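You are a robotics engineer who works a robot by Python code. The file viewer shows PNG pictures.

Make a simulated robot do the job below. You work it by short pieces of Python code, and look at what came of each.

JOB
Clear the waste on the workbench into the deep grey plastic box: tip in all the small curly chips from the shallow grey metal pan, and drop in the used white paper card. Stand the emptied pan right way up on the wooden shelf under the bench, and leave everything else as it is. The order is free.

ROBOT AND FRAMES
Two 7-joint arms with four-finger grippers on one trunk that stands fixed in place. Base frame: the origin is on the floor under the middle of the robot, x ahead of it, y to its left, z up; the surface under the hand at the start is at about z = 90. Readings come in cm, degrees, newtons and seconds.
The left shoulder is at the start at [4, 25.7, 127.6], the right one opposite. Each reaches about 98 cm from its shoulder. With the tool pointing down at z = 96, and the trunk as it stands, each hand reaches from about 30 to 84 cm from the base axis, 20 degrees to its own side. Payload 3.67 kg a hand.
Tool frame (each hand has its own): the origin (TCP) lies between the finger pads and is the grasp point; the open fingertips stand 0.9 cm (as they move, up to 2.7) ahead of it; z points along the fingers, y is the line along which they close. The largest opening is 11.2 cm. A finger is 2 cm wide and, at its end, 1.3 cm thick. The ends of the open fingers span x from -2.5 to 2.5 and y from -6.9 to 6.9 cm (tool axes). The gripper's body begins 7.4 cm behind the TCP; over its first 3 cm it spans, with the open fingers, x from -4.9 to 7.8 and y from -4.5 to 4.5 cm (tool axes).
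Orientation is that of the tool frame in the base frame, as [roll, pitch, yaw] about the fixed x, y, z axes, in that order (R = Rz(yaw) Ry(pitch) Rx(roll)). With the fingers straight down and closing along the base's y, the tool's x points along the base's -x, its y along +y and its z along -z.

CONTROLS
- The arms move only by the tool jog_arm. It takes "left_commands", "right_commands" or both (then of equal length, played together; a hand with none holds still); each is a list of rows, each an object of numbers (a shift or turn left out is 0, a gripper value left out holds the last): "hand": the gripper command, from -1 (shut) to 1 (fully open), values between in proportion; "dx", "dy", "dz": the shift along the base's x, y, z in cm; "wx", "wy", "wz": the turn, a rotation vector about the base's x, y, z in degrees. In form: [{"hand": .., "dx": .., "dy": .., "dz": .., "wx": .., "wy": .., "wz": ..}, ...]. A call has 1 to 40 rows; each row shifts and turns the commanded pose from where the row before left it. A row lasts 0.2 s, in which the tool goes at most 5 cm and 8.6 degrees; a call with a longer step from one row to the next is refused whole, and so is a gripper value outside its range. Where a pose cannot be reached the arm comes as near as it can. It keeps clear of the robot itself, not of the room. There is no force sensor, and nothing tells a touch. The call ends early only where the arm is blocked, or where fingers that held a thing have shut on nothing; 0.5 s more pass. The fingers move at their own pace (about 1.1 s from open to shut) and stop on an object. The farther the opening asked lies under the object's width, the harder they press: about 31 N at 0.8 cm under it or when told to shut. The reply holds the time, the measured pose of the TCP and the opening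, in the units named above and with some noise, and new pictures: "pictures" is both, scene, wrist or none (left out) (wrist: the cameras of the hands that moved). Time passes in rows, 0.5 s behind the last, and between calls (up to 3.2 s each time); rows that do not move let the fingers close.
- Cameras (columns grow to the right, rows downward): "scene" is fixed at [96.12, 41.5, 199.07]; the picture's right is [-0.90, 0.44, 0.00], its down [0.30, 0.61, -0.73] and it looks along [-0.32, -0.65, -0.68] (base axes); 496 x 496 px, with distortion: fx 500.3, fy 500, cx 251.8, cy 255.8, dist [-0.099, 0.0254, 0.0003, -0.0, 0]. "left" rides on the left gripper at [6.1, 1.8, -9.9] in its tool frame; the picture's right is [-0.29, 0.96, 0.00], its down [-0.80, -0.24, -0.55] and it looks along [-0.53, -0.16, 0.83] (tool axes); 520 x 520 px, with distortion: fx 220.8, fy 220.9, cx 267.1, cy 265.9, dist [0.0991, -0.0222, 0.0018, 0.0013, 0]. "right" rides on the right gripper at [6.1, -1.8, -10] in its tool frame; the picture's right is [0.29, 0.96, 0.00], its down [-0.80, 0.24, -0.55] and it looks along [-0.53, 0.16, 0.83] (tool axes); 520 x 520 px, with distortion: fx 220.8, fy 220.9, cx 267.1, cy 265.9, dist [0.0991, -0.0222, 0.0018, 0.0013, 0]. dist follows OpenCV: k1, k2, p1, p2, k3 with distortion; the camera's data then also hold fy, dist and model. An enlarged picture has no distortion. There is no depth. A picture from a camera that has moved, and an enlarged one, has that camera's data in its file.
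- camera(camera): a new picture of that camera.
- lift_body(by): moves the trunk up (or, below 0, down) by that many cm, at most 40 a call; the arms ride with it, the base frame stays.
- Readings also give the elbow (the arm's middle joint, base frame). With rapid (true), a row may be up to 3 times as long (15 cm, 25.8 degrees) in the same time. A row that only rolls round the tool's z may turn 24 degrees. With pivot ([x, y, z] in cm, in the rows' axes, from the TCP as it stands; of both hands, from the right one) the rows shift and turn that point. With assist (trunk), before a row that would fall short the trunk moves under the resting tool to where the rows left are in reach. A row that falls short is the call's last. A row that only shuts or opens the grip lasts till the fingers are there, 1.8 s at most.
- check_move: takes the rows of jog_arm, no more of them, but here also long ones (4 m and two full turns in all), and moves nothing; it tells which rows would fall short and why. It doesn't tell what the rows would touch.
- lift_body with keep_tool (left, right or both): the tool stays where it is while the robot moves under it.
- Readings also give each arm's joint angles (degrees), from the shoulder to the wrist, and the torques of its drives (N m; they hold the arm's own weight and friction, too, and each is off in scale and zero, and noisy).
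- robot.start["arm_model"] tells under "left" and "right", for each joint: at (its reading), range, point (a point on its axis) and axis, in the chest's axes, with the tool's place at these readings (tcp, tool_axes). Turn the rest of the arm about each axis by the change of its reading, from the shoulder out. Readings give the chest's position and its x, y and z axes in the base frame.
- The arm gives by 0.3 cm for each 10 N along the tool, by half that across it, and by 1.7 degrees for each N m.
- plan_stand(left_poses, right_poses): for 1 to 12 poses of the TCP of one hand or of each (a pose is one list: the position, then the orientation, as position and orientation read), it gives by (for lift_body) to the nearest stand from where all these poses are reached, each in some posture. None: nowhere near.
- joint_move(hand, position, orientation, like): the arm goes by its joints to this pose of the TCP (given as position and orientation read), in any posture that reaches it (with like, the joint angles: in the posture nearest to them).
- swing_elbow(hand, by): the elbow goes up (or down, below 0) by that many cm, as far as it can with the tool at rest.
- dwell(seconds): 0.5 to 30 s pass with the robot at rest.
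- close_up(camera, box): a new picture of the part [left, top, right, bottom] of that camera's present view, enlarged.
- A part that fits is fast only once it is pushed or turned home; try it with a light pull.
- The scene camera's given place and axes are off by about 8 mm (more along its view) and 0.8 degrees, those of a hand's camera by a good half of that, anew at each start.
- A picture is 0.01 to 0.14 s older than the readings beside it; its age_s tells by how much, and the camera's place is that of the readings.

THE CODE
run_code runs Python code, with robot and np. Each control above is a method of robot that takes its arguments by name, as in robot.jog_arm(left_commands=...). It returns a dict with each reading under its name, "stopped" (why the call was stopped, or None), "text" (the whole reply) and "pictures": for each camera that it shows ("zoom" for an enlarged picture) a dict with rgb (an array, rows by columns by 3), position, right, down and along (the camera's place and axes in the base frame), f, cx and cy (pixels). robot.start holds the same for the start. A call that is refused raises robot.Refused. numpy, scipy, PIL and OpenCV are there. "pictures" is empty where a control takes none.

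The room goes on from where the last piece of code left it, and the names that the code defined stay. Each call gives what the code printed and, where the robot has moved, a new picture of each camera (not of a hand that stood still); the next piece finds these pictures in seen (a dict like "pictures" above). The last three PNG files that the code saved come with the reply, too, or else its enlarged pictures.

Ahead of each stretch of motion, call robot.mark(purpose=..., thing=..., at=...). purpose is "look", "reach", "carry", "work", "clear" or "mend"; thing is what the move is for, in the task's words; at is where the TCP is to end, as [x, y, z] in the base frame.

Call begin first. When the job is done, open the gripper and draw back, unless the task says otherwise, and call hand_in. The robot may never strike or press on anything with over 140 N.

Request:
begin()

```text
The code runs in /workdir/runs/start0.
t: 0.0
left_position: [42.93, -2.28, 137.77]
left_orientation: [180.0, -0.1, -179.8]
left_finger_gap: 11.23
left_joint angles: [112.8, 16.8, -69.3, 90.6, -65.7, 115.2, -96.6]
left_joint torques: [21.91, 0.78, 10.06, -2.01, -0.02, 0.21, 0.07]
left_elbow: [35.78, 32.8, 142.15]
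right_position: [37.27, -44.77, 134.08]
right_orientation: [179.8, 0.0, 180.0]
right_finger_gap: 11.2
right_joint angles: [21.9, 114.5, 7.4, 112.0, 124.1, -107.3, 24.1]
right_joint torques: [7.38, 14.69, 9.26, -6.34, 0.12, 0.06, 0.12]
right_elbow: [1.42, -57.69, 142.93]
trunk travel left (down, up): [-39.7, 11.7]
chest position: [0.46, -0.08, 127.57]
chest axes: [[1.0, 0.0, -0.0035], [0.0, 1.0, 0.0019], [0.0035, -0.0019, 1.0]]
at 0 s; pictures: scene, right, left
```

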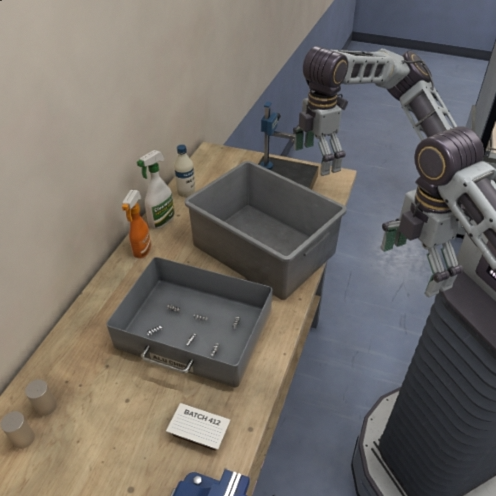

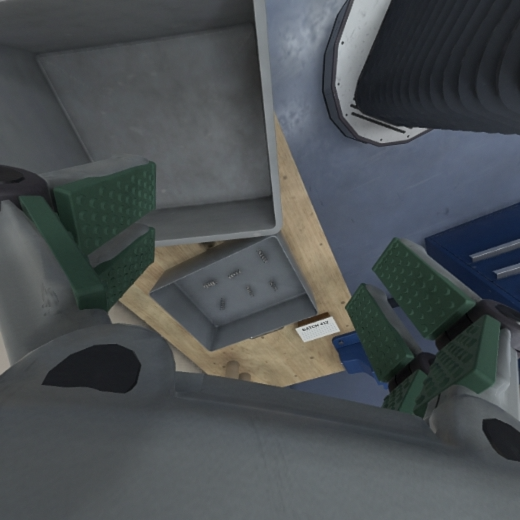

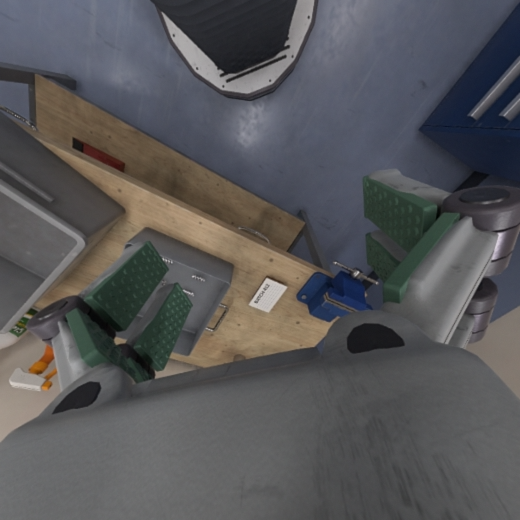

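```python
from PIL import Image
import cv2, json
S=robot.start
print(S.keys())
for k,v in S['pictures'].items():
    print(k,{a:(b if a!='rgb' else b.shape) for a,b in v.items()})
print(S['arm_model'])
def save(p,name,s=1):
    im=Image.fromarray(p['rgb'] if isinstance(p,dict) else p)
    if s!=1: im=im.resize((int(im.width*s),int(im.height*s)),Image.LANCZOS)
    im.save(name)
for k in ['scene','left','right']: save(S['pictures'][k],k+'0.png',2)
```

```text
dict_keys(['stopped', 'text', 't', 'left_position', 'left_orientation', 'left_finger_gap', 'left_joint angles', 'left_joint torques', 'left_elbow', 'right_position', 'right_orientation', 'right_finger_gap', 'right_joint angles', 'right_joint torques', 'right_elbow', 'trunk travel left (down, up)', 'chest position', 'chest axes', 'pictures', 'arm_model'])
scene {'position': array([ 96.12,  41.5 , 199.07]), 'right': array([-0.898,  0.44 ,  0.   ]), 'down': array([ 0.3011,  0.6143, -0.7294]), 'along': array([-0.321 , -0.6549, -0.6841]), 'f': 500.3, 'cx': 251.8, 'cy': 255.8, 'fy': 500.0, 'dist': array([-0.099 ,  0.0254,  0.0003, -0.    ,  0.    ]), 'model': 'radial', 'age_s': 0.07, 'rgb': (496, 496, 3)}
right {'position': array([ 31.24, -46.62, 143.82]), 'right': array([-0.2882,  0.9576,  0.0022]), 'down': array([0.7977, 0.2388, 0.5538]), 'along': array([ 0.5298,  0.1614, -0.8326]), 'f': 220.8, 'cx': 267.1, 'cy': 265.9, 'fy': 220.9, 'dist': array([ 0.0991, -0.0222,  0.0018,  0.0013,  0.    ]), 'model': 'radial', 'age_s': 0.048, 'rgb': (520, 520, 3)}
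left {'position': array([ 36.88,  -0.55, 147.8 ]), 'right': array([ 0.2869,  0.958 , -0.0012]), 'down': array([ 0.7979, -0.2383,  0.5537]), 'along': array([ 0.5302, -0.1599, -0.8327]), 'f': 220.8, 'cx': 267.1, 'cy': 265.9, 'fy': 220.9, 'dist': array([ 0.0991, -0.0222,  0.0018,  0.0013,  0.    ]), 'model': 'radial', 'age_s': 0.035, 'rgb': (520, 520, 3)}
{'left': {'at': [112.76, 16.83, -69.33, 90.55, -65.68, 115.16, -96.65], 'range': [[-66.0, 170.0], [-23.0, 147.0], [-147.0, 147.0], [2.0, 144.0], [-164.0, 164.0], [-115.0, 115.0], [-172.0, 172.0]], 'point': [[3.55, 18.35, 0.07], [3.55, 25.9, 0.06], [12.85, 28.96, 3.99], [34.89, 33.21, 14.56], [39.06, 22.64, 21.26], [41.87, -1.74, 32.91], [41.9, -1.76, 27.41]], 'axis': [[0.0, -1.0, 0.0019], [-0.3901, 0.0017, 0.9208], [-0.8813, -0.2903, -0.3728], [0.4591, -0.3395, -0.821], [-0.1032, 0.8975, -0.4288], [0.9931, 0.1168, 0.0054], [-0.0059, 0.0035, 1.0]], 'slides': [False, False, False, False, False, False, False], 'tcp': [42.0, -1.82, 10.76], 'tool_axes': [[-1.0, -0.0011, -0.0059], [-0.001, 1.0, -0.0035], [0.0059, -0.0035, -1.0]]}, 'right': {'at': [21.92, 114.54, 7.38, 111.99, 124.1, -107.31, 24.08], 'range': [[-66.0, 170.0], [-23.0, 147.0], [-147.0, 147.0], [2.0, 144.0], [-164.0, 164.0], [-115.0, 115.0], [-172.0, 172.0]], 'point': [[3.55, -17.87, 0.14], [3.55, -25.41, 0.15], [1.9, -35.0, 4.23], [0.88, -57.18, 15.29], [12.59, -54.85, 20.89], [36.22, -44.23, 29.09], [36.25, -44.25, 23.59]], 'axis': [[0.0, -1.0, 0.0019], [-0.9264, -0.0007, -0.3766], [-0.1564, -0.9089, 0.3865], [-0.4587, 0.4134, 0.7866], [0.8696, 0.3907, 0.3018], [0.4083, -0.9128, 0.005], [0.0062, -0.0028, -1.0]], 'slides': [False, False, False, False, False, False, False], 'tcp': [36.36, -44.3, 6.95], 'tool_axes': [[-1.0, -0.0003, -0.0062], [-0.0003, 1.0, -0.0028],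 [0.0062, -0.0028, -1.0]]}}
at 0 s; pictures: scene0.png, left0.png, right0.png
```

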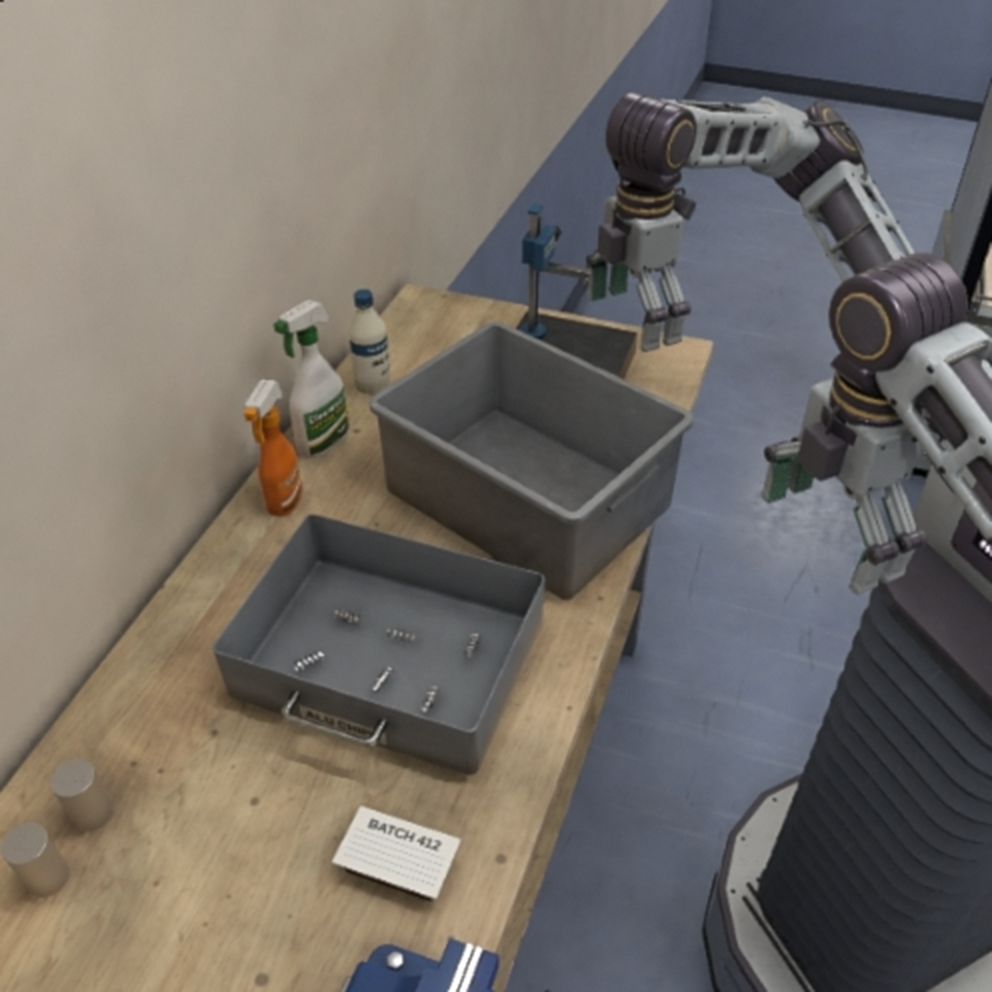

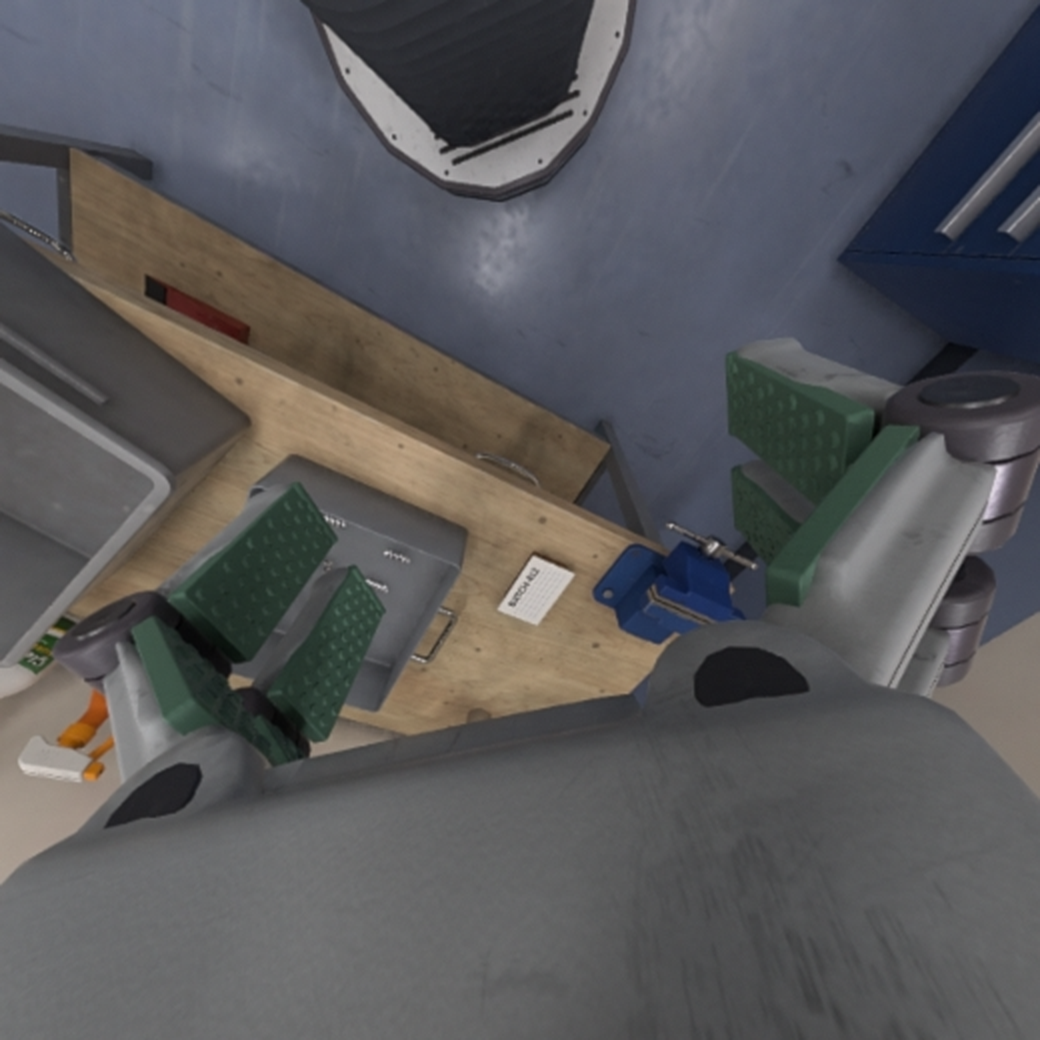

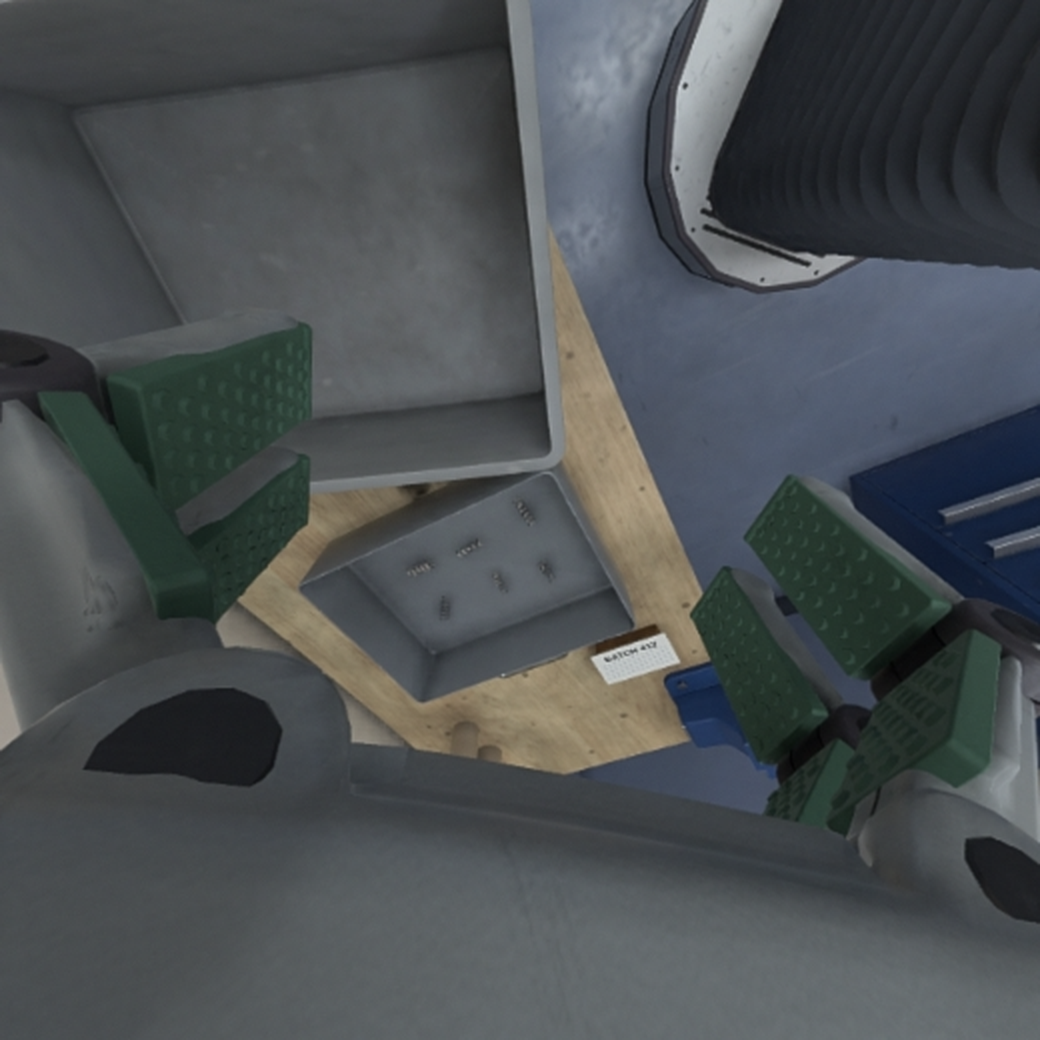

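```python
Z={}
def zoom(cam,box,name):
    r=robot.close_up(camera=cam,box=box); p=r['pictures']['zoom']; Z[name]=p; save(p,name+'.png'); 
    print(name,{a:(b if a!='rgb' else b.shape) for a,b in p.items()})
    return p
zoom('scene',[155,385,245,475],'s_card')
zoom('scene',[100,230,280,410],'s_pan')
zoom('right',[275,290,355,370],'r_card')
```

```text
s_card {'position': array([ 96.12,  41.5 , 199.07]), 'right': array([-0.898,  0.44 ,  0.   ]), 'down': array([ 0.3011,  0.6143, -0.7294]), 'along': array([-0.321 , -0.6549, -0.6841]), 'f': 2635.6, 'cx': 526.6, 'cy': -685.5, 'age_s': 0.07, 'rgb': (496, 496, 3)}
s_pan {'position': array([ 96.12,  41.5 , 199.07]), 'right': array([-0.898,  0.44 ,  0.   ]), 'down': array([ 0.3011,  0.6143, -0.7294]), 'along': array([-0.321 , -0.6549, -0.6841]), 'f': 1355.0, 'cx': 418.7, 'cy': 70.4, 'age_s': 0.07, 'rgb': (496, 496, 3)}
r_card {'position': array([ 31.24, -46.62, 143.82]), 'right': array([-0.2882,  0.9576,  0.0022]), 'down': array([0.7977, 0.2388, 0.5538]), 'along': array([ 0.5298,  0.1614, -0.8326]), 'f': 1458.9, 'cx': -50.7, 'cy': -154.3, 'age_s': 0.048, 'rgb': (520, 520, 3)}
at 0 s; pictures: s_card.png, s_pan.png, r_card.png
```

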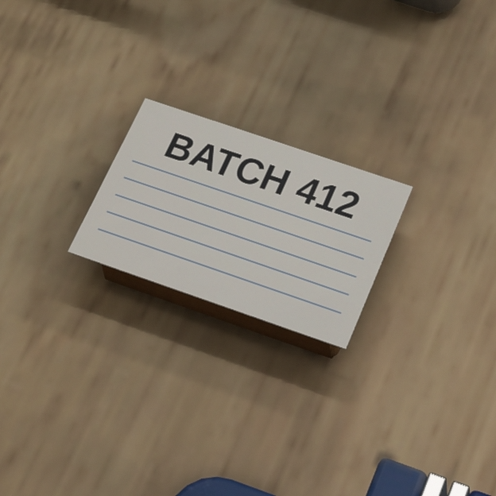

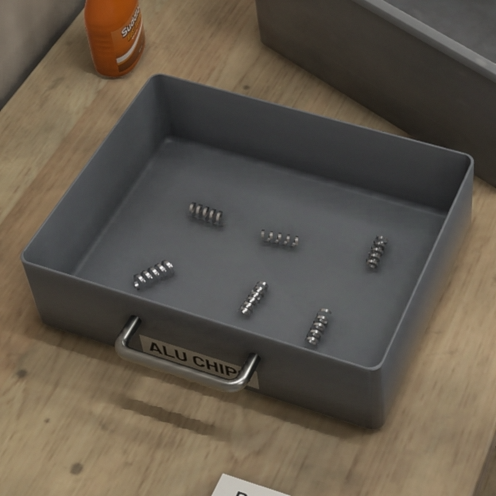

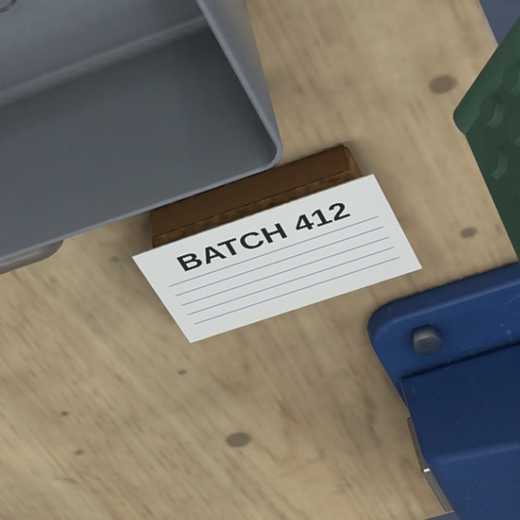

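```python
zoom('left',[195,250,305,360],'l_card')
zoom('left',[0,40,180,220],'l_shelfR')
zoom('left',[160,130,340,310],'l_shelfL')
```

```text
l_card {'position': array([ 36.88,  -0.55, 147.8 ]), 'right': array([ 0.2869,  0.958 , -0.0012]), 'down': array([ 0.7979, -0.2383,  0.5537]), 'along': array([ 0.5302, -0.1599, -0.8327]), 'f': 1051.3, 'cx': 340.0, 'cy': 78.0, 'age_s': 0.035, 'rgb': (520, 520, 3)}
l_shelfR {'position': array([ 36.88,  -0.55, 147.8 ]), 'right': array([ 0.2869,  0.958 , -0.0012]), 'down': array([ 0.7979, -0.2383,  0.5537]), 'along': array([ 0.5302, -0.1599, -0.8327]), 'f': 684.3, 'cx': 767.2, 'cy': 652.1, 'age_s': 0.035, 'rgb': (520, 520, 3)}
l_shelfL {'position': array([ 36.88,  -0.55, 147.8 ]), 'right': array([ 0.2869,  0.958 , -0.0012]), 'down': array([ 0.7979, -0.2383,  0.5537]), 'along': array([ 0.5302, -0.1599, -0.8327]), 'f': 650.2, 'cx': 308.5, 'cy': 389.6, 'age_s': 0.035, 'rgb': (520, 520, 3)}
at 0 s; pictures: l_card.png, l_shelfR.png, l_shelfL.png
```

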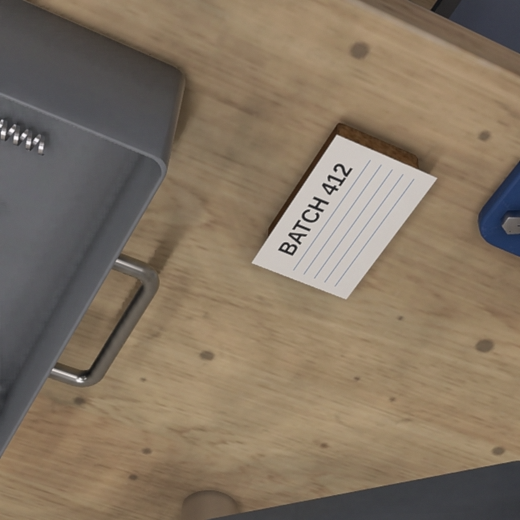

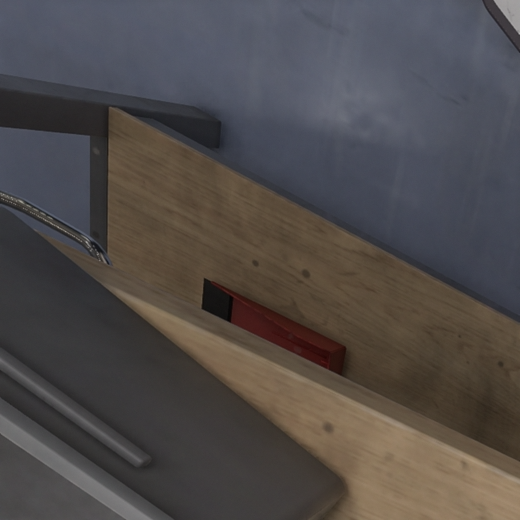

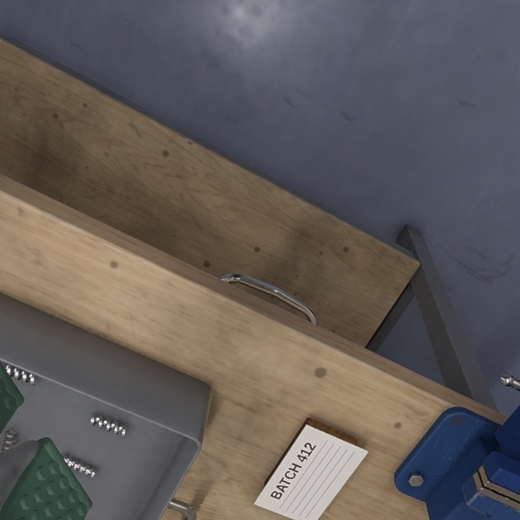

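```python
np.set_printoptions(precision=2,suppress=True,linewidth=160)
P0=S['pictures']
def ray(p,u,v):
    K=np.array([[p['f'],0,p['cx']],[0,p.get('fy',p['f']),p['cy']],[0,0,1.]])
    d=np.array(p['dist'],float) if 'dist' in p else np.zeros(5)
    x,y=cv2.undistortPointsIter(np.array([[[u,v]]],float),K,d,None,None,(cv2.TERM_CRITERIA_COUNT|cv2.TERM_CRITERIA_EPS,100,1e-9))[0,0]
    r=x*np.array(p['right'])+y*np.array(p['down'])+np.array(p['along'])
    return np.array(p['position'],float),r/np.linalg.norm(r)
def onz(p,u,v,z):
    o,d=ray(p,u,v); return o+d*(z-o[2])/d[2]
def tri(*obs):
    A=np.zeros((3,3));b=np.zeros(3);rs=[ray(*o) for o in obs]
    for o,d in rs:
        M=np.eye(3)-np.outer(d,d);A+=M;b+=M@o
    X=np.linalg.solve(A,b)
    return X,np.array([np.linalg.norm(np.cross(X-o,d)) for o,d in rs])
def proj(p,X):
    X=np.atleast_2d(X)-np.array(p['position'])
    c=np.stack([X@np.array(p['right']),X@np.array(p['down']),X@np.array(p['along'])],1)
    K=np.array([[p['f'],0,p['cx']],[0,p.get('fy',p['f']),p['cy']],[0,0,1.]])
    d=np.array(p['dist'],float) if 'dist' in p else np.zeros(5)
    return cv2.projectPoints(c,np.zeros(3),np.zeros(3),K,d)[0][:,0]
sc,lc,rc=Z['s_card'],Z['l_card'],Z['r_card']
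card_obs={'TL':[(sc,145.5,98.5),(lc,252,263),(rc,132,256)],'TR':[(sc,412.5,186.5),(lc,337,135),(rc,373,174.5)],
'BR':[(sc,346,349),(lc,437,177),(rc,422,268)],'BL':[(sc,68,251),(lc,347,299),(rc,190,343)]}
for k,o in card_obs.items(): print(k,*tri(*o), '| sl',tri(o[0],o[1]),'| lr',tri(o[1],o[2]))
sp=Z['s_pan']
print('pan rim near-left',tri((sp,380,369),(lc,165,165),(rc,278,163)))
print('pan rim far-left',tri((sp,22,260),(P0['right'],211,350.5)))
print('pan rim far-right',tri((sp,157,74),(P0['right'],150,293)))
print('pan rim near-right',tri((sp,472,156),(P0['right'],274.5,236)))
print('pan bottom near left',tri((sp,380,428),(lc,184,72)))
print('handle',tri((sp,243,386),(lc,152,277)),tri((sp,121,350),(lc,88,380)))
print('handle root',tri((sp,255,357),(lc,115,262)),tri((sp,135,319),(lc,52,372)))
```

```text
TL [ 84.2  -21.04  93.98] [0.09 0.14 0.11] | sl (array([ 84.27, -21.15,  93.86]), array([0.08, 0.08])) | lr (array([ 83.92, -21.08,  94.25]), array([0.05, 0.05]))
TR [ 75.29 -12.07  94.03] [0.16 0.25 0.16] | sl (array([ 75.37, -12.24,  93.73]), array([0.14, 0.14])) | lr (array([ 74.9 , -12.21,  94.49]), array([0., 0.]))
BR [80.67 -6.75 93.93] [0.19 0.33 0.23] | sl (array([80.78, -6.96, 93.45]), array([0.14, 0.14])) | lr (array([80.08, -6.98, 94.55]), array([0.08, 0.08]))
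BL [ 89.6  -15.72  93.97] [0.1  0.17 0.13] | sl (array([ 89.68, -15.87,  93.72]), array([0.05, 0.05])) | lr (array([ 89.23, -15.78,  94.28]), array([0.05, 0.05]))
pan rim near-left (array([ 69.59, -20.65, 100.85]), array([0.27, 0.13, 0.18]))
pan rim far-left (array([ 94.05, -45.89, 100.38]), array([0.17, 0.17]))
pan rim far-right (array([ 75.01, -64.05, 100.66]), array([0.26, 0.26]))
pan rim near-right (array([ 50.76, -39.  , 100.89]), array([0.01, 0.01]))
pan bottom near left (array([ 69.56, -20.82,  91.18]), array([0.1, 0.1]))
handle (array([ 80.17, -26.27,  97.67]), array([0.19, 0.19])) (array([ 88.61, -34.79,  97.31]), array([0.09, 0.09]))
handle root (array([ 78.17, -28.18,  97.93]), array([0.05, 0.05])) (array([ 86.52, -36.64,  98.05]), array([0.16, 0.16]))
at 0 s; pictures: none, as the robot has not moved
```

```python
def topdown(p,z,xr=(-20,140),yr=(-130,60),res=0.2):
    xs=np.arange(xr[1],xr[0],-res); ys=np.arange(yr[1],yr[0],-res)
    X,Y=np.meshgrid(xs,ys,indexing='ij')
    pts=np.stack([X.ravel(),Y.ravel(),np.full(X.size,z)],1)
    d=pts-np.array(p['position'])
    c=np.stack([d@np.array(p['right']),d@np.array(p['down']),d@np.array(p['along'])],1)
    x=c[:,0]/c[:,2];y=c[:,1]/c[:,2];r2=x*x+y*y
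    k=p.get('dist',np.zeros(5))
    f=1+k[0]*r2+k[1]*r2*r2
    xd=x*f+2*k[2]*x*y+k[3]*(r2+2*x*x); yd=y*f+k[2]*(r2+2*y*y)+2*k[3]*x*y
    u=xd*p['f']+p['cx'];v=yd*p.get('fy',p['f'])+p['cy']
    bad=(c[:,2]<=0)|(r2>3);u[bad]=-1;v[bad]=-1
    im=cv2.remap(p['rgb'],u.reshape(X.shape).astype(np.float32),v.reshape(X.shape).astype(np.float32),cv2.INTER_CUBIC)
    im=np.ascontiguousarray(im)
    for gx in range(int(np.ceil(xr[0]/20)*20),xr[1]+1,20):
        r=int((xr[1]-gx)/res);cv2.line(im,(0,r),(im.shape[1],r),(255,255,0),1);cv2.putText(im,f'x{gx}',(2,r-2),0,.45,(255,0,0),1)
    for gy in range(int(np.ceil(yr[0]/20)*20),yr[1]+1,20):
        c_=int((yr[1]-gy)/res);cv2.line(im,(c_,0),(c_,im.shape[0]),(255,255,0),1);cv2.putText(im,f'y{gy}',(c_+2,12),0,.45,(255,0,0),1)
    return im
save(topdown(P0['scene'],90.5),'td_s.png');save(topdown(P0['left'],90.5),'td_l.png');save(topdown(P0['right'],90.5),'td_r.png')
```

```text
at 0 s; pictures: td_s.png, td_l.png, td_r.png
```

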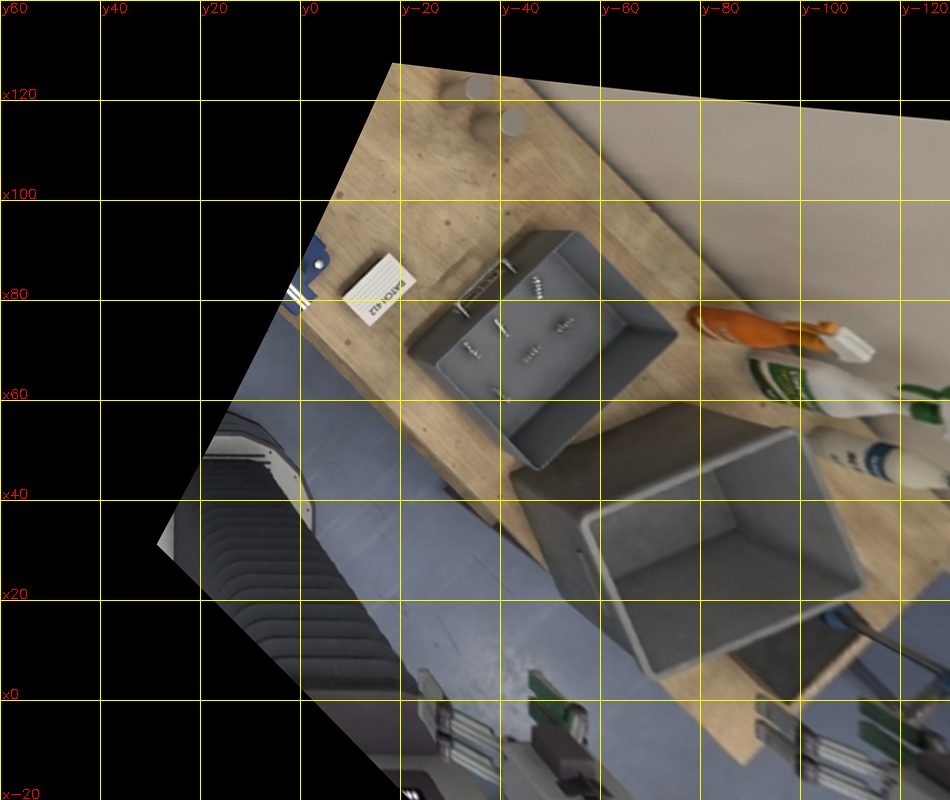

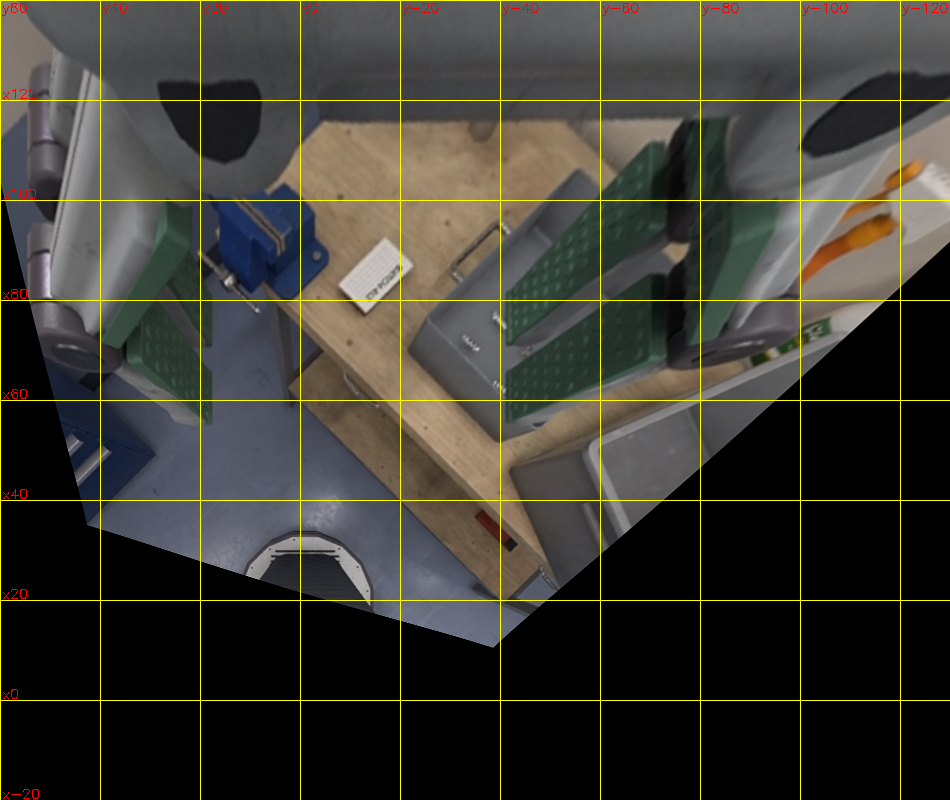

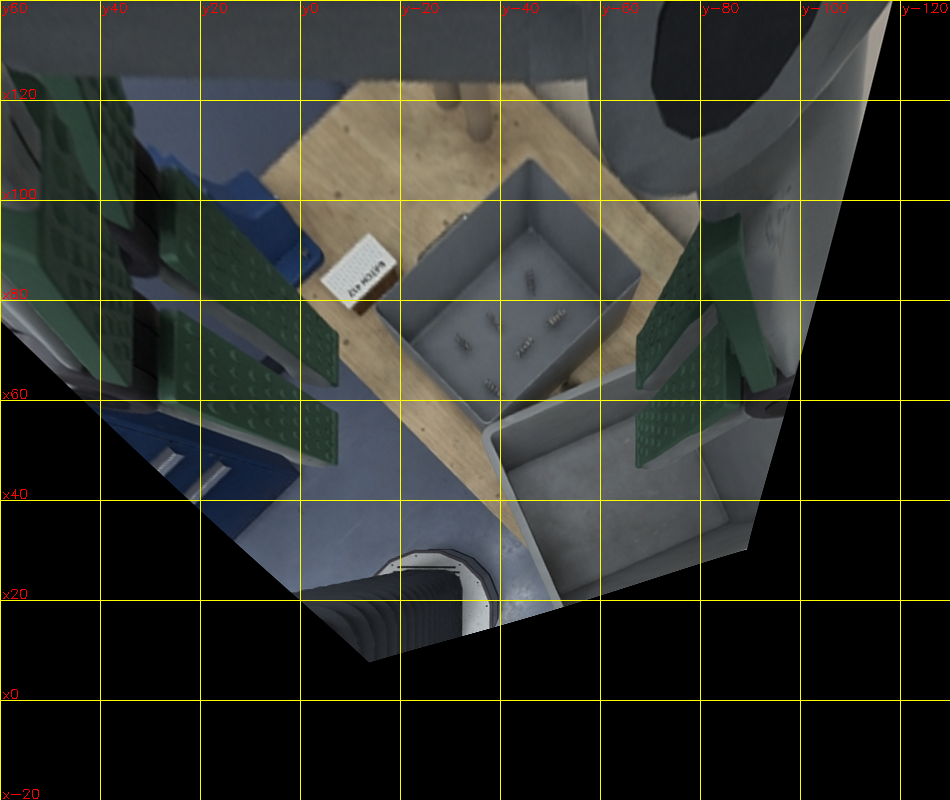

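```python
zoom('scene',[270,240,370,340],'s_leg')
zoom('scene',[175,130,360,315],'s_box')
zoom('left',[225,190,335,300],'l_leg')
```

```text
s_leg {'position': array([ 96.12,  41.5 , 199.07]), 'right': array([-0.9 ,  0.44,  0.  ]), 'down': array([ 0.3 ,  0.61, -0.73]), 'along': array([-0.32, -0.65, -0.68]), 'f': 2457.8, 'cx': -89.4, 'cy': 78.4, 'age_s': 0.07, 'rgb': (496, 496, 3)}
s_box {'position': array([ 96.12,  41.5 , 199.07]), 'right': array([-0.9 ,  0.44,  0.  ]), 'down': array([ 0.3 ,  0.61, -0.73]), 'along': array([-0.32, -0.65, -0.68]), 'f': 1327.5, 'cx': 205.6, 'cy': 337.7, 'age_s': 0.07, 'rgb': (496, 496, 3)}
l_leg {'position': array([ 36.88,  -0.55, 147.8 ]), 'right': array([ 0.29,  0.96, -0.  ]), 'down': array([ 0.8 , -0.24,  0.55]), 'along': array([ 0.53, -0.16, -0.83]), 'f': 1052.0, 'cx': 200.0, 'cy': 358.0, 'age_s': 0.035, 'rgb': (520, 520, 3)}
at 0 s; pictures: s_leg.png, s_box.png, l_leg.png
```

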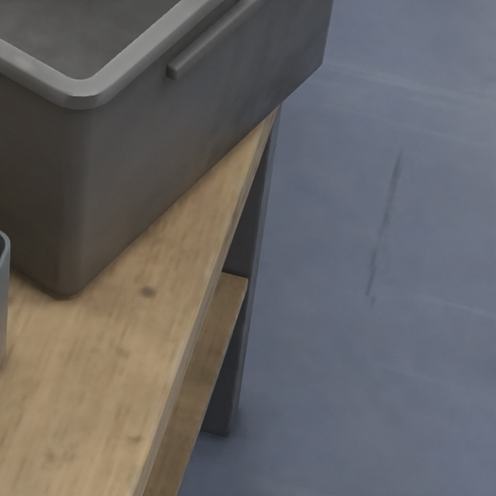

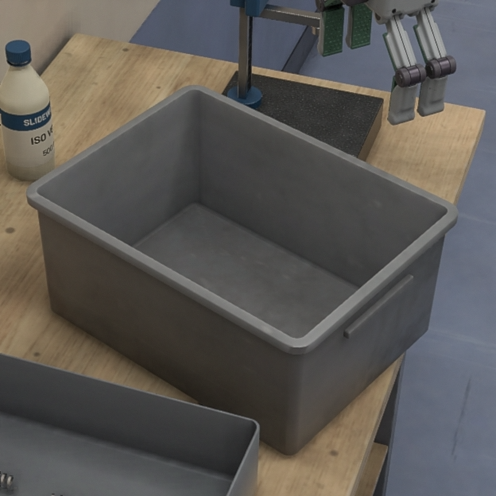

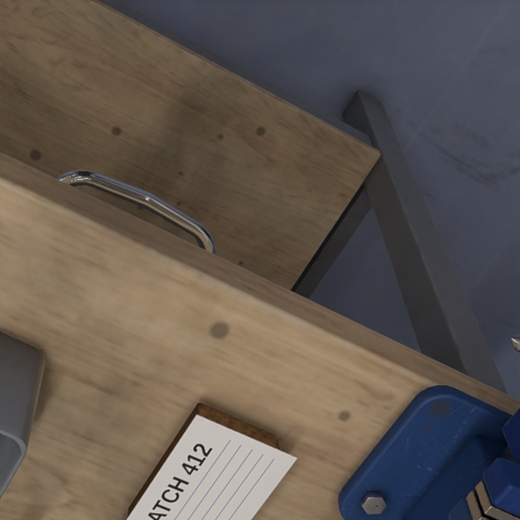

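```python
U=np.array([1,-1,0])/2**.5;V=np.array([1,1,0])/2**.5;W=np.array([0,0,1.])
def B(X): X=np.array(X);return np.array([X@U,X@V,X[2]])
def Bi(u,v,z): return u*U+v*V+z*W
def T(name,*o):
    X,e=tri(*o);print(name,X,'uvz',B(X),e);return X
def O(name,p,u,v,z):
    X=onz(p,u,v,z);print(name,X,'uvz',B(X));return X
sl,sb,ll,lR,lL=Z['s_leg'],Z['s_box'],Z['l_leg'],Z['l_shelfR'],Z['l_shelfL']
X=T('shelf R corner',(sl,248,279),(lR,110,107));zs=X[2]
O('shelf L corner',ll,381,153,zs)
O('shelf edge',lL,0,38,zs)
O('shelf side L',ll,292,289,zs);O('shelf side R',lR,108,260,zs)
O('R foot',sl,229,437,0);O('R foot',lR,220,121,0);O('R foot',lR,219,148,0)
O('L foot',ll,359,90,0);O('L foot',ll,342,118,0);O('L foot',ll,379,99,0)
T('knot',(sl,148,292),(lR,328,428),(P0['right'],285,177.5))
T('knot2',(lc,359,50),(rc,442,84),(P0['scene'],250.3,429.3))
T('knot3',(lc,207,355),(sp,77,468))
for a in [(ll,0,180),(ll,420,373),(lR,130,302),(lR,500,472),(sl,132,494),(sl,275,112)]: O('edge',*a,90.5)
for a in [(ll,0,153),(ll,420,353),(sl,145,494)]: O('edge low',*a,86.5)
O('red',lR,205,279,zs);O('red',lR,346,346,zs);O('red',lR,340,375,zs)
X=T('box rim near-left',(sb,297,349),(P0['right'],281,232),(P0['left'],86,241))
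zb=X[2]
for a in [(26,192),(191,84),(459,209),(297,349)]: O('box rim',sb,*a,zb)
for a in [(52,308),(289,455),(428,330)]: O('box bottom',sb,*a,90.5)
for zz in (84,80,76):
  O('drawer h',ll,70,178,zz);O('drawer h',ll,148,198,zz);O('drawer h',ll,210,245,zz)
```

```text
shelf R corner [  2.78 -79.88  33.81] uvz [ 58.45 -54.52  33.81] [0.33 0.33]
shelf L corner [88.26  5.67 33.81] uvz [58.4  66.42 33.81]
shelf edge [ 33.11 -49.47  33.81] uvz [ 58.39 -11.56  33.81]
shelf side L [102.85  -8.48  33.81] uvz [78.72 66.72 33.81]
shelf side R [ 16.7  -94.44  33.81] uvz [ 78.59 -54.97  33.81]
R foot [ -2.95 -86.49   0.  ] uvz [ 59.08 -63.24   0.  ]
R foot [ -0.44 -87.37   0.  ] uvz [ 61.47 -62.09   0.  ]
R foot [  2.61 -90.19   0.  ] uvz [ 65.62 -61.93   0.  ]
L foot [93.07  6.37  0.  ] uvz [61.31 70.32  0.  ]
L foot [96.5   3.11  0.  ] uvz [66.03 70.44  0.  ]
L foot [95.22  8.87 -0.  ] uvz [61.06 73.6  -0.  ]
knot [ 41.16 -39.36  91.15] uvz [56.94  1.27 91.15] [0.2  0.46 0.31]
knot2 [71.49 -9.4  90.81] uvz [57.2  43.91 90.81] [0.31 0.21 0.2 ]
knot3 [ 95.37 -29.12  90.76] uvz [88.03 46.85 90.76] [0. 0.]
edge [ 57.96 -19.22  90.5 ] uvz [54.57 27.39 90.5 ]
edge [78.66  2.02 90.5 ] uvz [54.19 57.05 90.5 ]
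edge [ 29.42 -48.35  90.5 ] uvz [ 54.99 -13.39  90.5 ]
edge [ 49.08 -28.16  90.5 ] uvz [54.62 14.79 90.5 ]
edge [ 48.93 -27.26  90.5 ] uvz [53.87 15.32 90.5 ]
edge [ 25.73 -49.42  90.5 ] uvz [ 53.14 -16.76  90.5 ]
edge low [ 57.75 -19.82  86.5 ] uvz [54.85 26.82 86.5 ]
edge low [79.9  2.5 86.5] uvz [54.73 58.27 86.5 ]
edge low [ 46.53 -29.47  86.5 ] uvz [53.74 12.06 86.5 ]
red [ 22.75 -82.71  33.81] uvz [ 74.57 -42.4   33.81]
red [ 36.53 -68.44  33.81] uvz [ 74.22 -22.56  33.81]
red [ 39.9  -71.94  33.81] uvz [ 79.08 -22.66  33.81]
box rim near-left [ 46.37 -39.51 108.58] uvz [ 60.72   4.85 108.58] [0.14 0.15 0.2 ]
box rim [ 61.28 -75.63 108.58] uvz [ 96.81 -10.14 108.58]
box rim [ 34.87 -87.6  108.58] uvz [ 86.6  -37.28 108.58]
box rim [ 19.17 -51.51 108.58] uvz [ 49.98 -22.87 108.58]
box rim [ 46.27 -39.69 108.58] uvz [ 60.79   4.65 108.58]
box bottom [ 59.73 -75.49  90.5 ] uvz [ 95.61 -11.14  90.5 ]
box bottom [ 45.24 -41.6   90.5 ] uvz [61.41  2.57 90.5 ]
box bottom [ 20.55 -51.88  90.5 ] uvz [ 51.22 -22.15  90.5 ]
drawer h [ 61.53 -16.89  84.  ] uvz [55.45 31.56 84.  ]
drawer h [ 64.34 -12.45  84.  ] uvz [54.3  36.69 84.  ]
drawer h [68.86 -9.5  84.  ] uvz [55.41 41.97 84.  ]
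drawer h [ 63.07 -17.92  80.  ] uvz [57.27 31.93 80.  ]
drawer h [ 66.06 -13.2   80.  ] uvz [56.05 37.38 80.  ]
drawer h [ 70.87 -10.06  80.  ] uvz [57.23 42.99 80.  ]
drawer h [ 64.62 -18.94  76.  ] uvz [59.08 32.3  76.  ]
drawer h [ 67.79 -13.94  76.  ] uvz [57.79 38.07 76.  ]
drawer h [ 72.87 -10.63  76.  ] uvz [59.04 44.01 76.  ]
at 0 s; pictures: none, as the robot has not moved
```

```python
for k,o in card_obs.items(): print(k,B(tri(*o)[0]))
zt=90.8
O('blk bottom far-left',sc,106,279,zt);O('blk bottom near-left',sc,333,359,zt)
O('blk bottom near-right',rc,345,145,zt);O('blk bottom far-right',rc,150,212,zt)
O('blk bottom near-right',lc,339,124,zt);O('blk bottom near-left',lc,417,157,zt);O('blk bottom far-right',lc,269,231,zt)
for X in ([69.59,-20.65,100.85],[94.05,-45.89,100.38],[75.01,-64.05,100.66],[50.76,-39,100.89],[80.17,-26.27,97.67],[88.61,-34.79,97.31],[78.17,-28.18,97.93],[86.52,-36.64,98.05]): print(B(X))
zoom('left',[243,270,295,322],'l_card2')
zoom('scene',[125,320,208,403],'s_handle')
zoom('left',[190,285,245,340],'l_handle')
```

```text
TL [74.42 44.66 93.98]
TR [61.77 44.71 94.03]
BR [61.81 52.27 93.93]
BL [74.47 52.24 93.97]
blk bottom far-left [ 88.43 -15.46  90.8 ] uvz [73.46 51.6  90.8 ]
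blk bottom near-left [81.02 -7.87 90.8 ] uvz [62.86 51.72 90.8 ]
blk bottom near-right [ 76.65 -11.92  90.8 ] uvz [62.63 45.77 90.8 ]
blk bottom far-right [ 84.05 -19.62  90.8 ] uvz [73.3  45.56 90.8 ]
blk bottom near-right [ 76.7  -12.62  90.8 ] uvz [63.16 45.31 90.8 ]
blk bottom near-left [80.91 -8.3  90.8 ] uvz [63.09 51.34 90.8 ]
blk bottom far-right [ 84.4 -20.2  90.8] uvz [73.96 45.39 90.8 ]
[ 63.81  34.61 100.85]
[ 98.95  34.05 100.38]
[ 98.33   7.75 100.66]
[ 63.47   8.32 100.89]
[75.26 38.11 97.67]
[87.26 38.06 97.31]
[75.2  35.35 97.93]
[87.09 35.27 98.05]
l_card2 {'position': array([ 36.88,  -0.55, 147.8 ]), 'right': array([ 0.29,  0.96, -0.  ]), 'down': array([ 0.8 , -0.24,  0.55]), 'along': array([ 0.53, -0.16, -0.83]), 'f': 2211.0, 'cx': 241.1, 'cy': -39.2, 'age_s': 0.035, 'rgb': (520, 520, 3)}
s_handle {'position': array([ 96.12,  41.5 , 199.07]), 'right': array([-0.9 ,  0.44,  0.  ]), 'down': array([ 0.3 ,  0.61, -0.73]), 'along': array([-0.32, -0.65, -0.68]), 'f': 2918.9, 'cx': 751.4, 'cy': -375.8, 'age_s': 0.07, 'rgb': (496, 496, 3)}
l_handle {'position': array([ 36.88,  -0.55, 147.8 ]), 'right': array([ 0.29,  0.96, -0.  ]), 'down': array([ 0.8 , -0.24,  0.55]), 'along': array([ 0.53, -0.16, -0.83]), 'f': 2111.5, 'cx': 729.1, 'cy': -179.6, 'age_s': 0.035, 'rgb': (520, 520, 3)}
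at 0 s; pictures: l_card2.png, s_handle.png, l_handle.png
```

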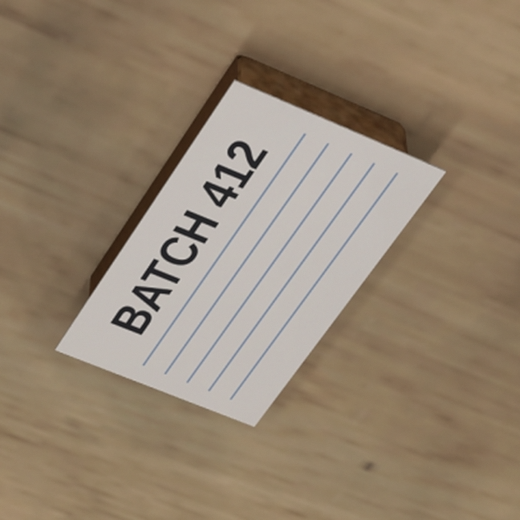

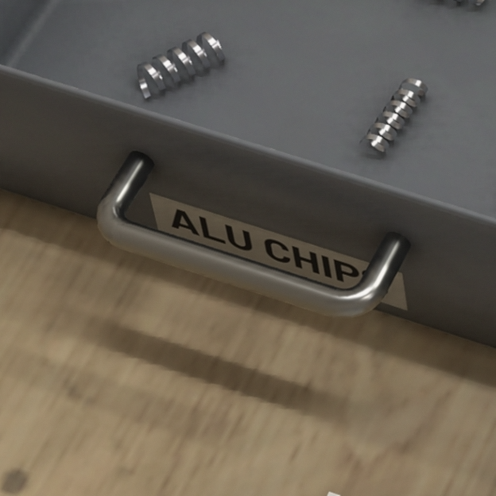

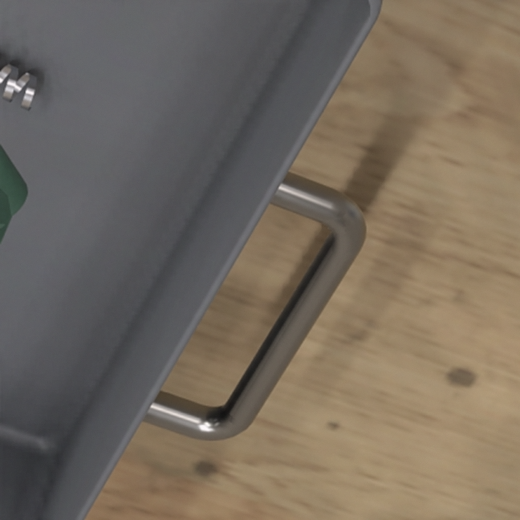

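```python
from scipy.spatial.transform import Rotation as Rot
def Rm(o): return Rot.from_euler('xyz',o,degrees=True).as_matrix()
def eul(R): return Rot.from_matrix(R).as_euler('xyz',degrees=True)
def on_tool_y(p,pos,ori,u,v,y):
    o,d=ray(p,u,v);R=Rm(ori);o=R.T@(o-np.array(pos));d=R.T@d
    return o+d*(y-o[1])/d[1]
for a in [(728,352),(728,432),(846,418),(733,467),(733,528),(895,427),(775,575)]:
    print('L +y',on_tool_y(P0['left'],S['left_position'],S['left_orientation'],a[0]/2,a[1]/2,5.6))
for a in [(792,477),(745,538),(932,603),(862,675),(725,568),(692,615),(765,760),(815,712)]:
    print('R +y',on_tool_y(P0['right'],S['right_position'],S['right_orientation'],a[0]/2,a[1]/2,5.6))
sh,lh=Z['s_handle'],Z['l_handle']
T('root near',(sh,398,243),(lh,270,182));T('root far',(sh,141,163),(lh,140,402))
T('bar mid',(sh,230,268),(lh,293,328))
for zz in (97.6,98):
  O('bar outer',lh,307,337,zz);O('bar inner',lh,281,320,zz);O('bar outer',sh,226,283,zz);O('bar inner',sh,235,254,zz)
O('rim',lh,290,168,100.8);O('rim',lh,150,400,100.8);O('rim',sh,0,67,100.8);O('rim',sh,495,222,100.8)
O('rim',sh,250,146,100.8)
O('bottom',sh,0,187,90.8);O('bottom',sh,495,347,90.8)
# base and column
T('base front R',(P0['left'],221,76),(P0['right'],351.5,105.5))
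T('base bar R',(P0['left'],227,81),(P0['right'],352.5,113.5))
T('base bar L',(P0['left'],286,57),(P0['right'],404,132))
O('cab corner',P0['left'],420,129,0);O('cab corner',P0['right'],425,239,0)
```

```text
L +y [2.22 5.6  1.86]
L +y [-0.04  5.6   2.14]
L +y [ 2.31  5.6  -3.15]
L +y [-1.05  5.6   1.89]
L +y [-3.49  5.6   2.24]
L +y [ 2.56  5.6  -4.19]
L +y [-3.01  5.6  -0.71]
R +y [3.04 5.6  0.21]
R +y [1.09 5.6  0.32]
R +y [ 3.03  5.6  -4.2 ]
R +y [ 1.35  5.6  -4.31]
R +y [0.04 5.6  0.29]
R +y [-1.89  5.6   0.31]
R +y [-1.62  5.6  -4.23]
R +y [ 0.11  5.6  -4.23]
root near [ 78.14 -28.48  97.47] uvz [75.39 35.11 97.47] [0.02 0.02]
root far [ 86.49 -37.07  97.48] uvz [87.37 34.95 97.48] [0.03 0.03]
bar mid [ 84.77 -30.55  97.27] uvz [81.54 38.34 97.27] [0. 0.]
bar outer [ 85.   -30.06  97.6 ] uvz [81.36 38.85 97.6 ]
bar inner [ 83.98 -30.58  97.6 ] uvz [81.   37.76 97.6 ]
bar outer [ 85.19 -29.69  97.6 ] uvz [81.23 39.25 97.6 ]
bar inner [ 84.4  -30.87  97.6 ] uvz [81.51 37.85 97.6 ]
bar outer [ 84.61 -29.82  98.  ] uvz [80.92 38.74 98.  ]
bar inner [ 83.6  -30.34  98.  ] uvz [80.57 37.66 98.  ]
bar outer [ 85.24 -29.41  98.  ] uvz [81.07 39.48 98.  ]
bar inner [ 84.45 -30.59  98.  ] uvz [81.35 38.08 98.  ]
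rim [ 75.04 -25.81 100.8 ] uvz [ 71.31  34.81 100.8 ]
rim [ 83.2  -34.26 100.8 ] uvz [ 83.06  34.6  100.8 ]
rim [ 90.66 -41.96 100.8 ] uvz [ 93.78  34.44 100.8 ]
rim [ 74.84 -25.44 100.8 ] uvz [ 70.91  34.94 100.8 ]
rim [ 82.5  -33.38 100.8 ] uvz [ 81.94  34.73 100.8 ]
bottom [ 91.95 -43.79  90.8 ] uvz [95.98 34.05 90.8 ]
bottom [ 75.14 -26.29  90.8 ] uvz [71.72 34.54 90.8 ]
base front R [ 20.06 -14.71  30.77] uvz [24.58  3.78 30.77] [0.63 0.63]
base bar R [ 22.12 -13.02  30.85] uvz [24.85  6.43 30.85] [0.54 0.54]
base bar L [22.25 10.89 30.69] uvz [ 8.04 23.43 30.69] [0.64 0.64]
cab corner [68.87 76.46  0.  ] uvz [ -5.37 102.76   0.  ]
cab corner [69.57 79.96  0.  ] uvz [ -7.35 105.73   0.  ]
at 0 s; pictures: none, as the robot has not moved
```

```python
zoom('scene',[235,90,335,190],'s_gauge')
zoom('left',[290,245,390,345],'l_vise')
zoom('scene',[165,406,255,496],'s_vise')
R0=np.diag([-1.,1,-1])
def rv(ax,deg): return Rot.from_rotvec(np.array(ax,float)/np.linalg.norm(ax)*np.radians(deg)).as_matrix()
def Rt(tilt,yaw=0): return rv(W,-45+yaw)@rv([0,1,0],-tilt)@R0
def pose(X,R): return [float(a) for a in list(X)+list(eul(R))]
for t in (25,35,45):
    print(t,'R card',robot.plan_stand(right_poses=[pose(Bi(67.5,48.5,94.3),Rt(t))])['text'])
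print('L card',robot.plan_stand(left_poses=[pose(Bi(66.5,48.5,94.3),Rt(45))])['text'])
print('L box',robot.plan_stand(left_poses=[pose(Bi(67,-11,113),Rt(55,-22))])['text'])
for t in (15,20,25):
    print(t,'R pan',robot.plan_stand(right_poses=[pose(Bi(81.3,34.5,99.3),Rt(t))])['text'])
```

```text
s_gauge {'position': array([ 96.12,  41.5 , 199.07]), 'right': array([-0.9 ,  0.44,  0.  ]), 'down': array([ 0.3 ,  0.61, -0.73]), 'along': array([-0.32, -0.65, -0.68]), 'f': 2426.7, 'cx': 84.6, 'cy': 815.8, 'age_s': 0.07, 'rgb': (496, 496, 3)}
l_vise {'position': array([ 36.88,  -0.55, 147.8 ]), 'right': array([ 0.29,  0.96, -0.  ]), 'down': array([ 0.8 , -0.24,  0.55]), 'along': array([ 0.53, -0.16, -0.83]), 'f': 1162.9, 'cx': -113.9, 'cy': 109.8, 'age_s': 0.035, 'rgb': (520, 520, 3)}
s_vise {'position': array([ 96.12,  41.5 , 199.07]), 'right': array([-0.9 ,  0.44,  0.  ]), 'down': array([ 0.3 ,  0.61, -0.73]), 'along': array([-0.32, -0.65, -0.68]), 'f': 2614.0, 'cx': 472.1, 'cy': -792.1, 'age_s': 0.07, 'rgb': (496, 496, 3)}
25 R card by: None
35 R card by: None
45 R card by: -10.0
L card by: None
L box by: None
15 R pan by: None
20 R pan by: None
25 R pan by: -10.0
at 0 s; pictures: scene, s_gauge.png, l_vise.png, s_vise.png
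```

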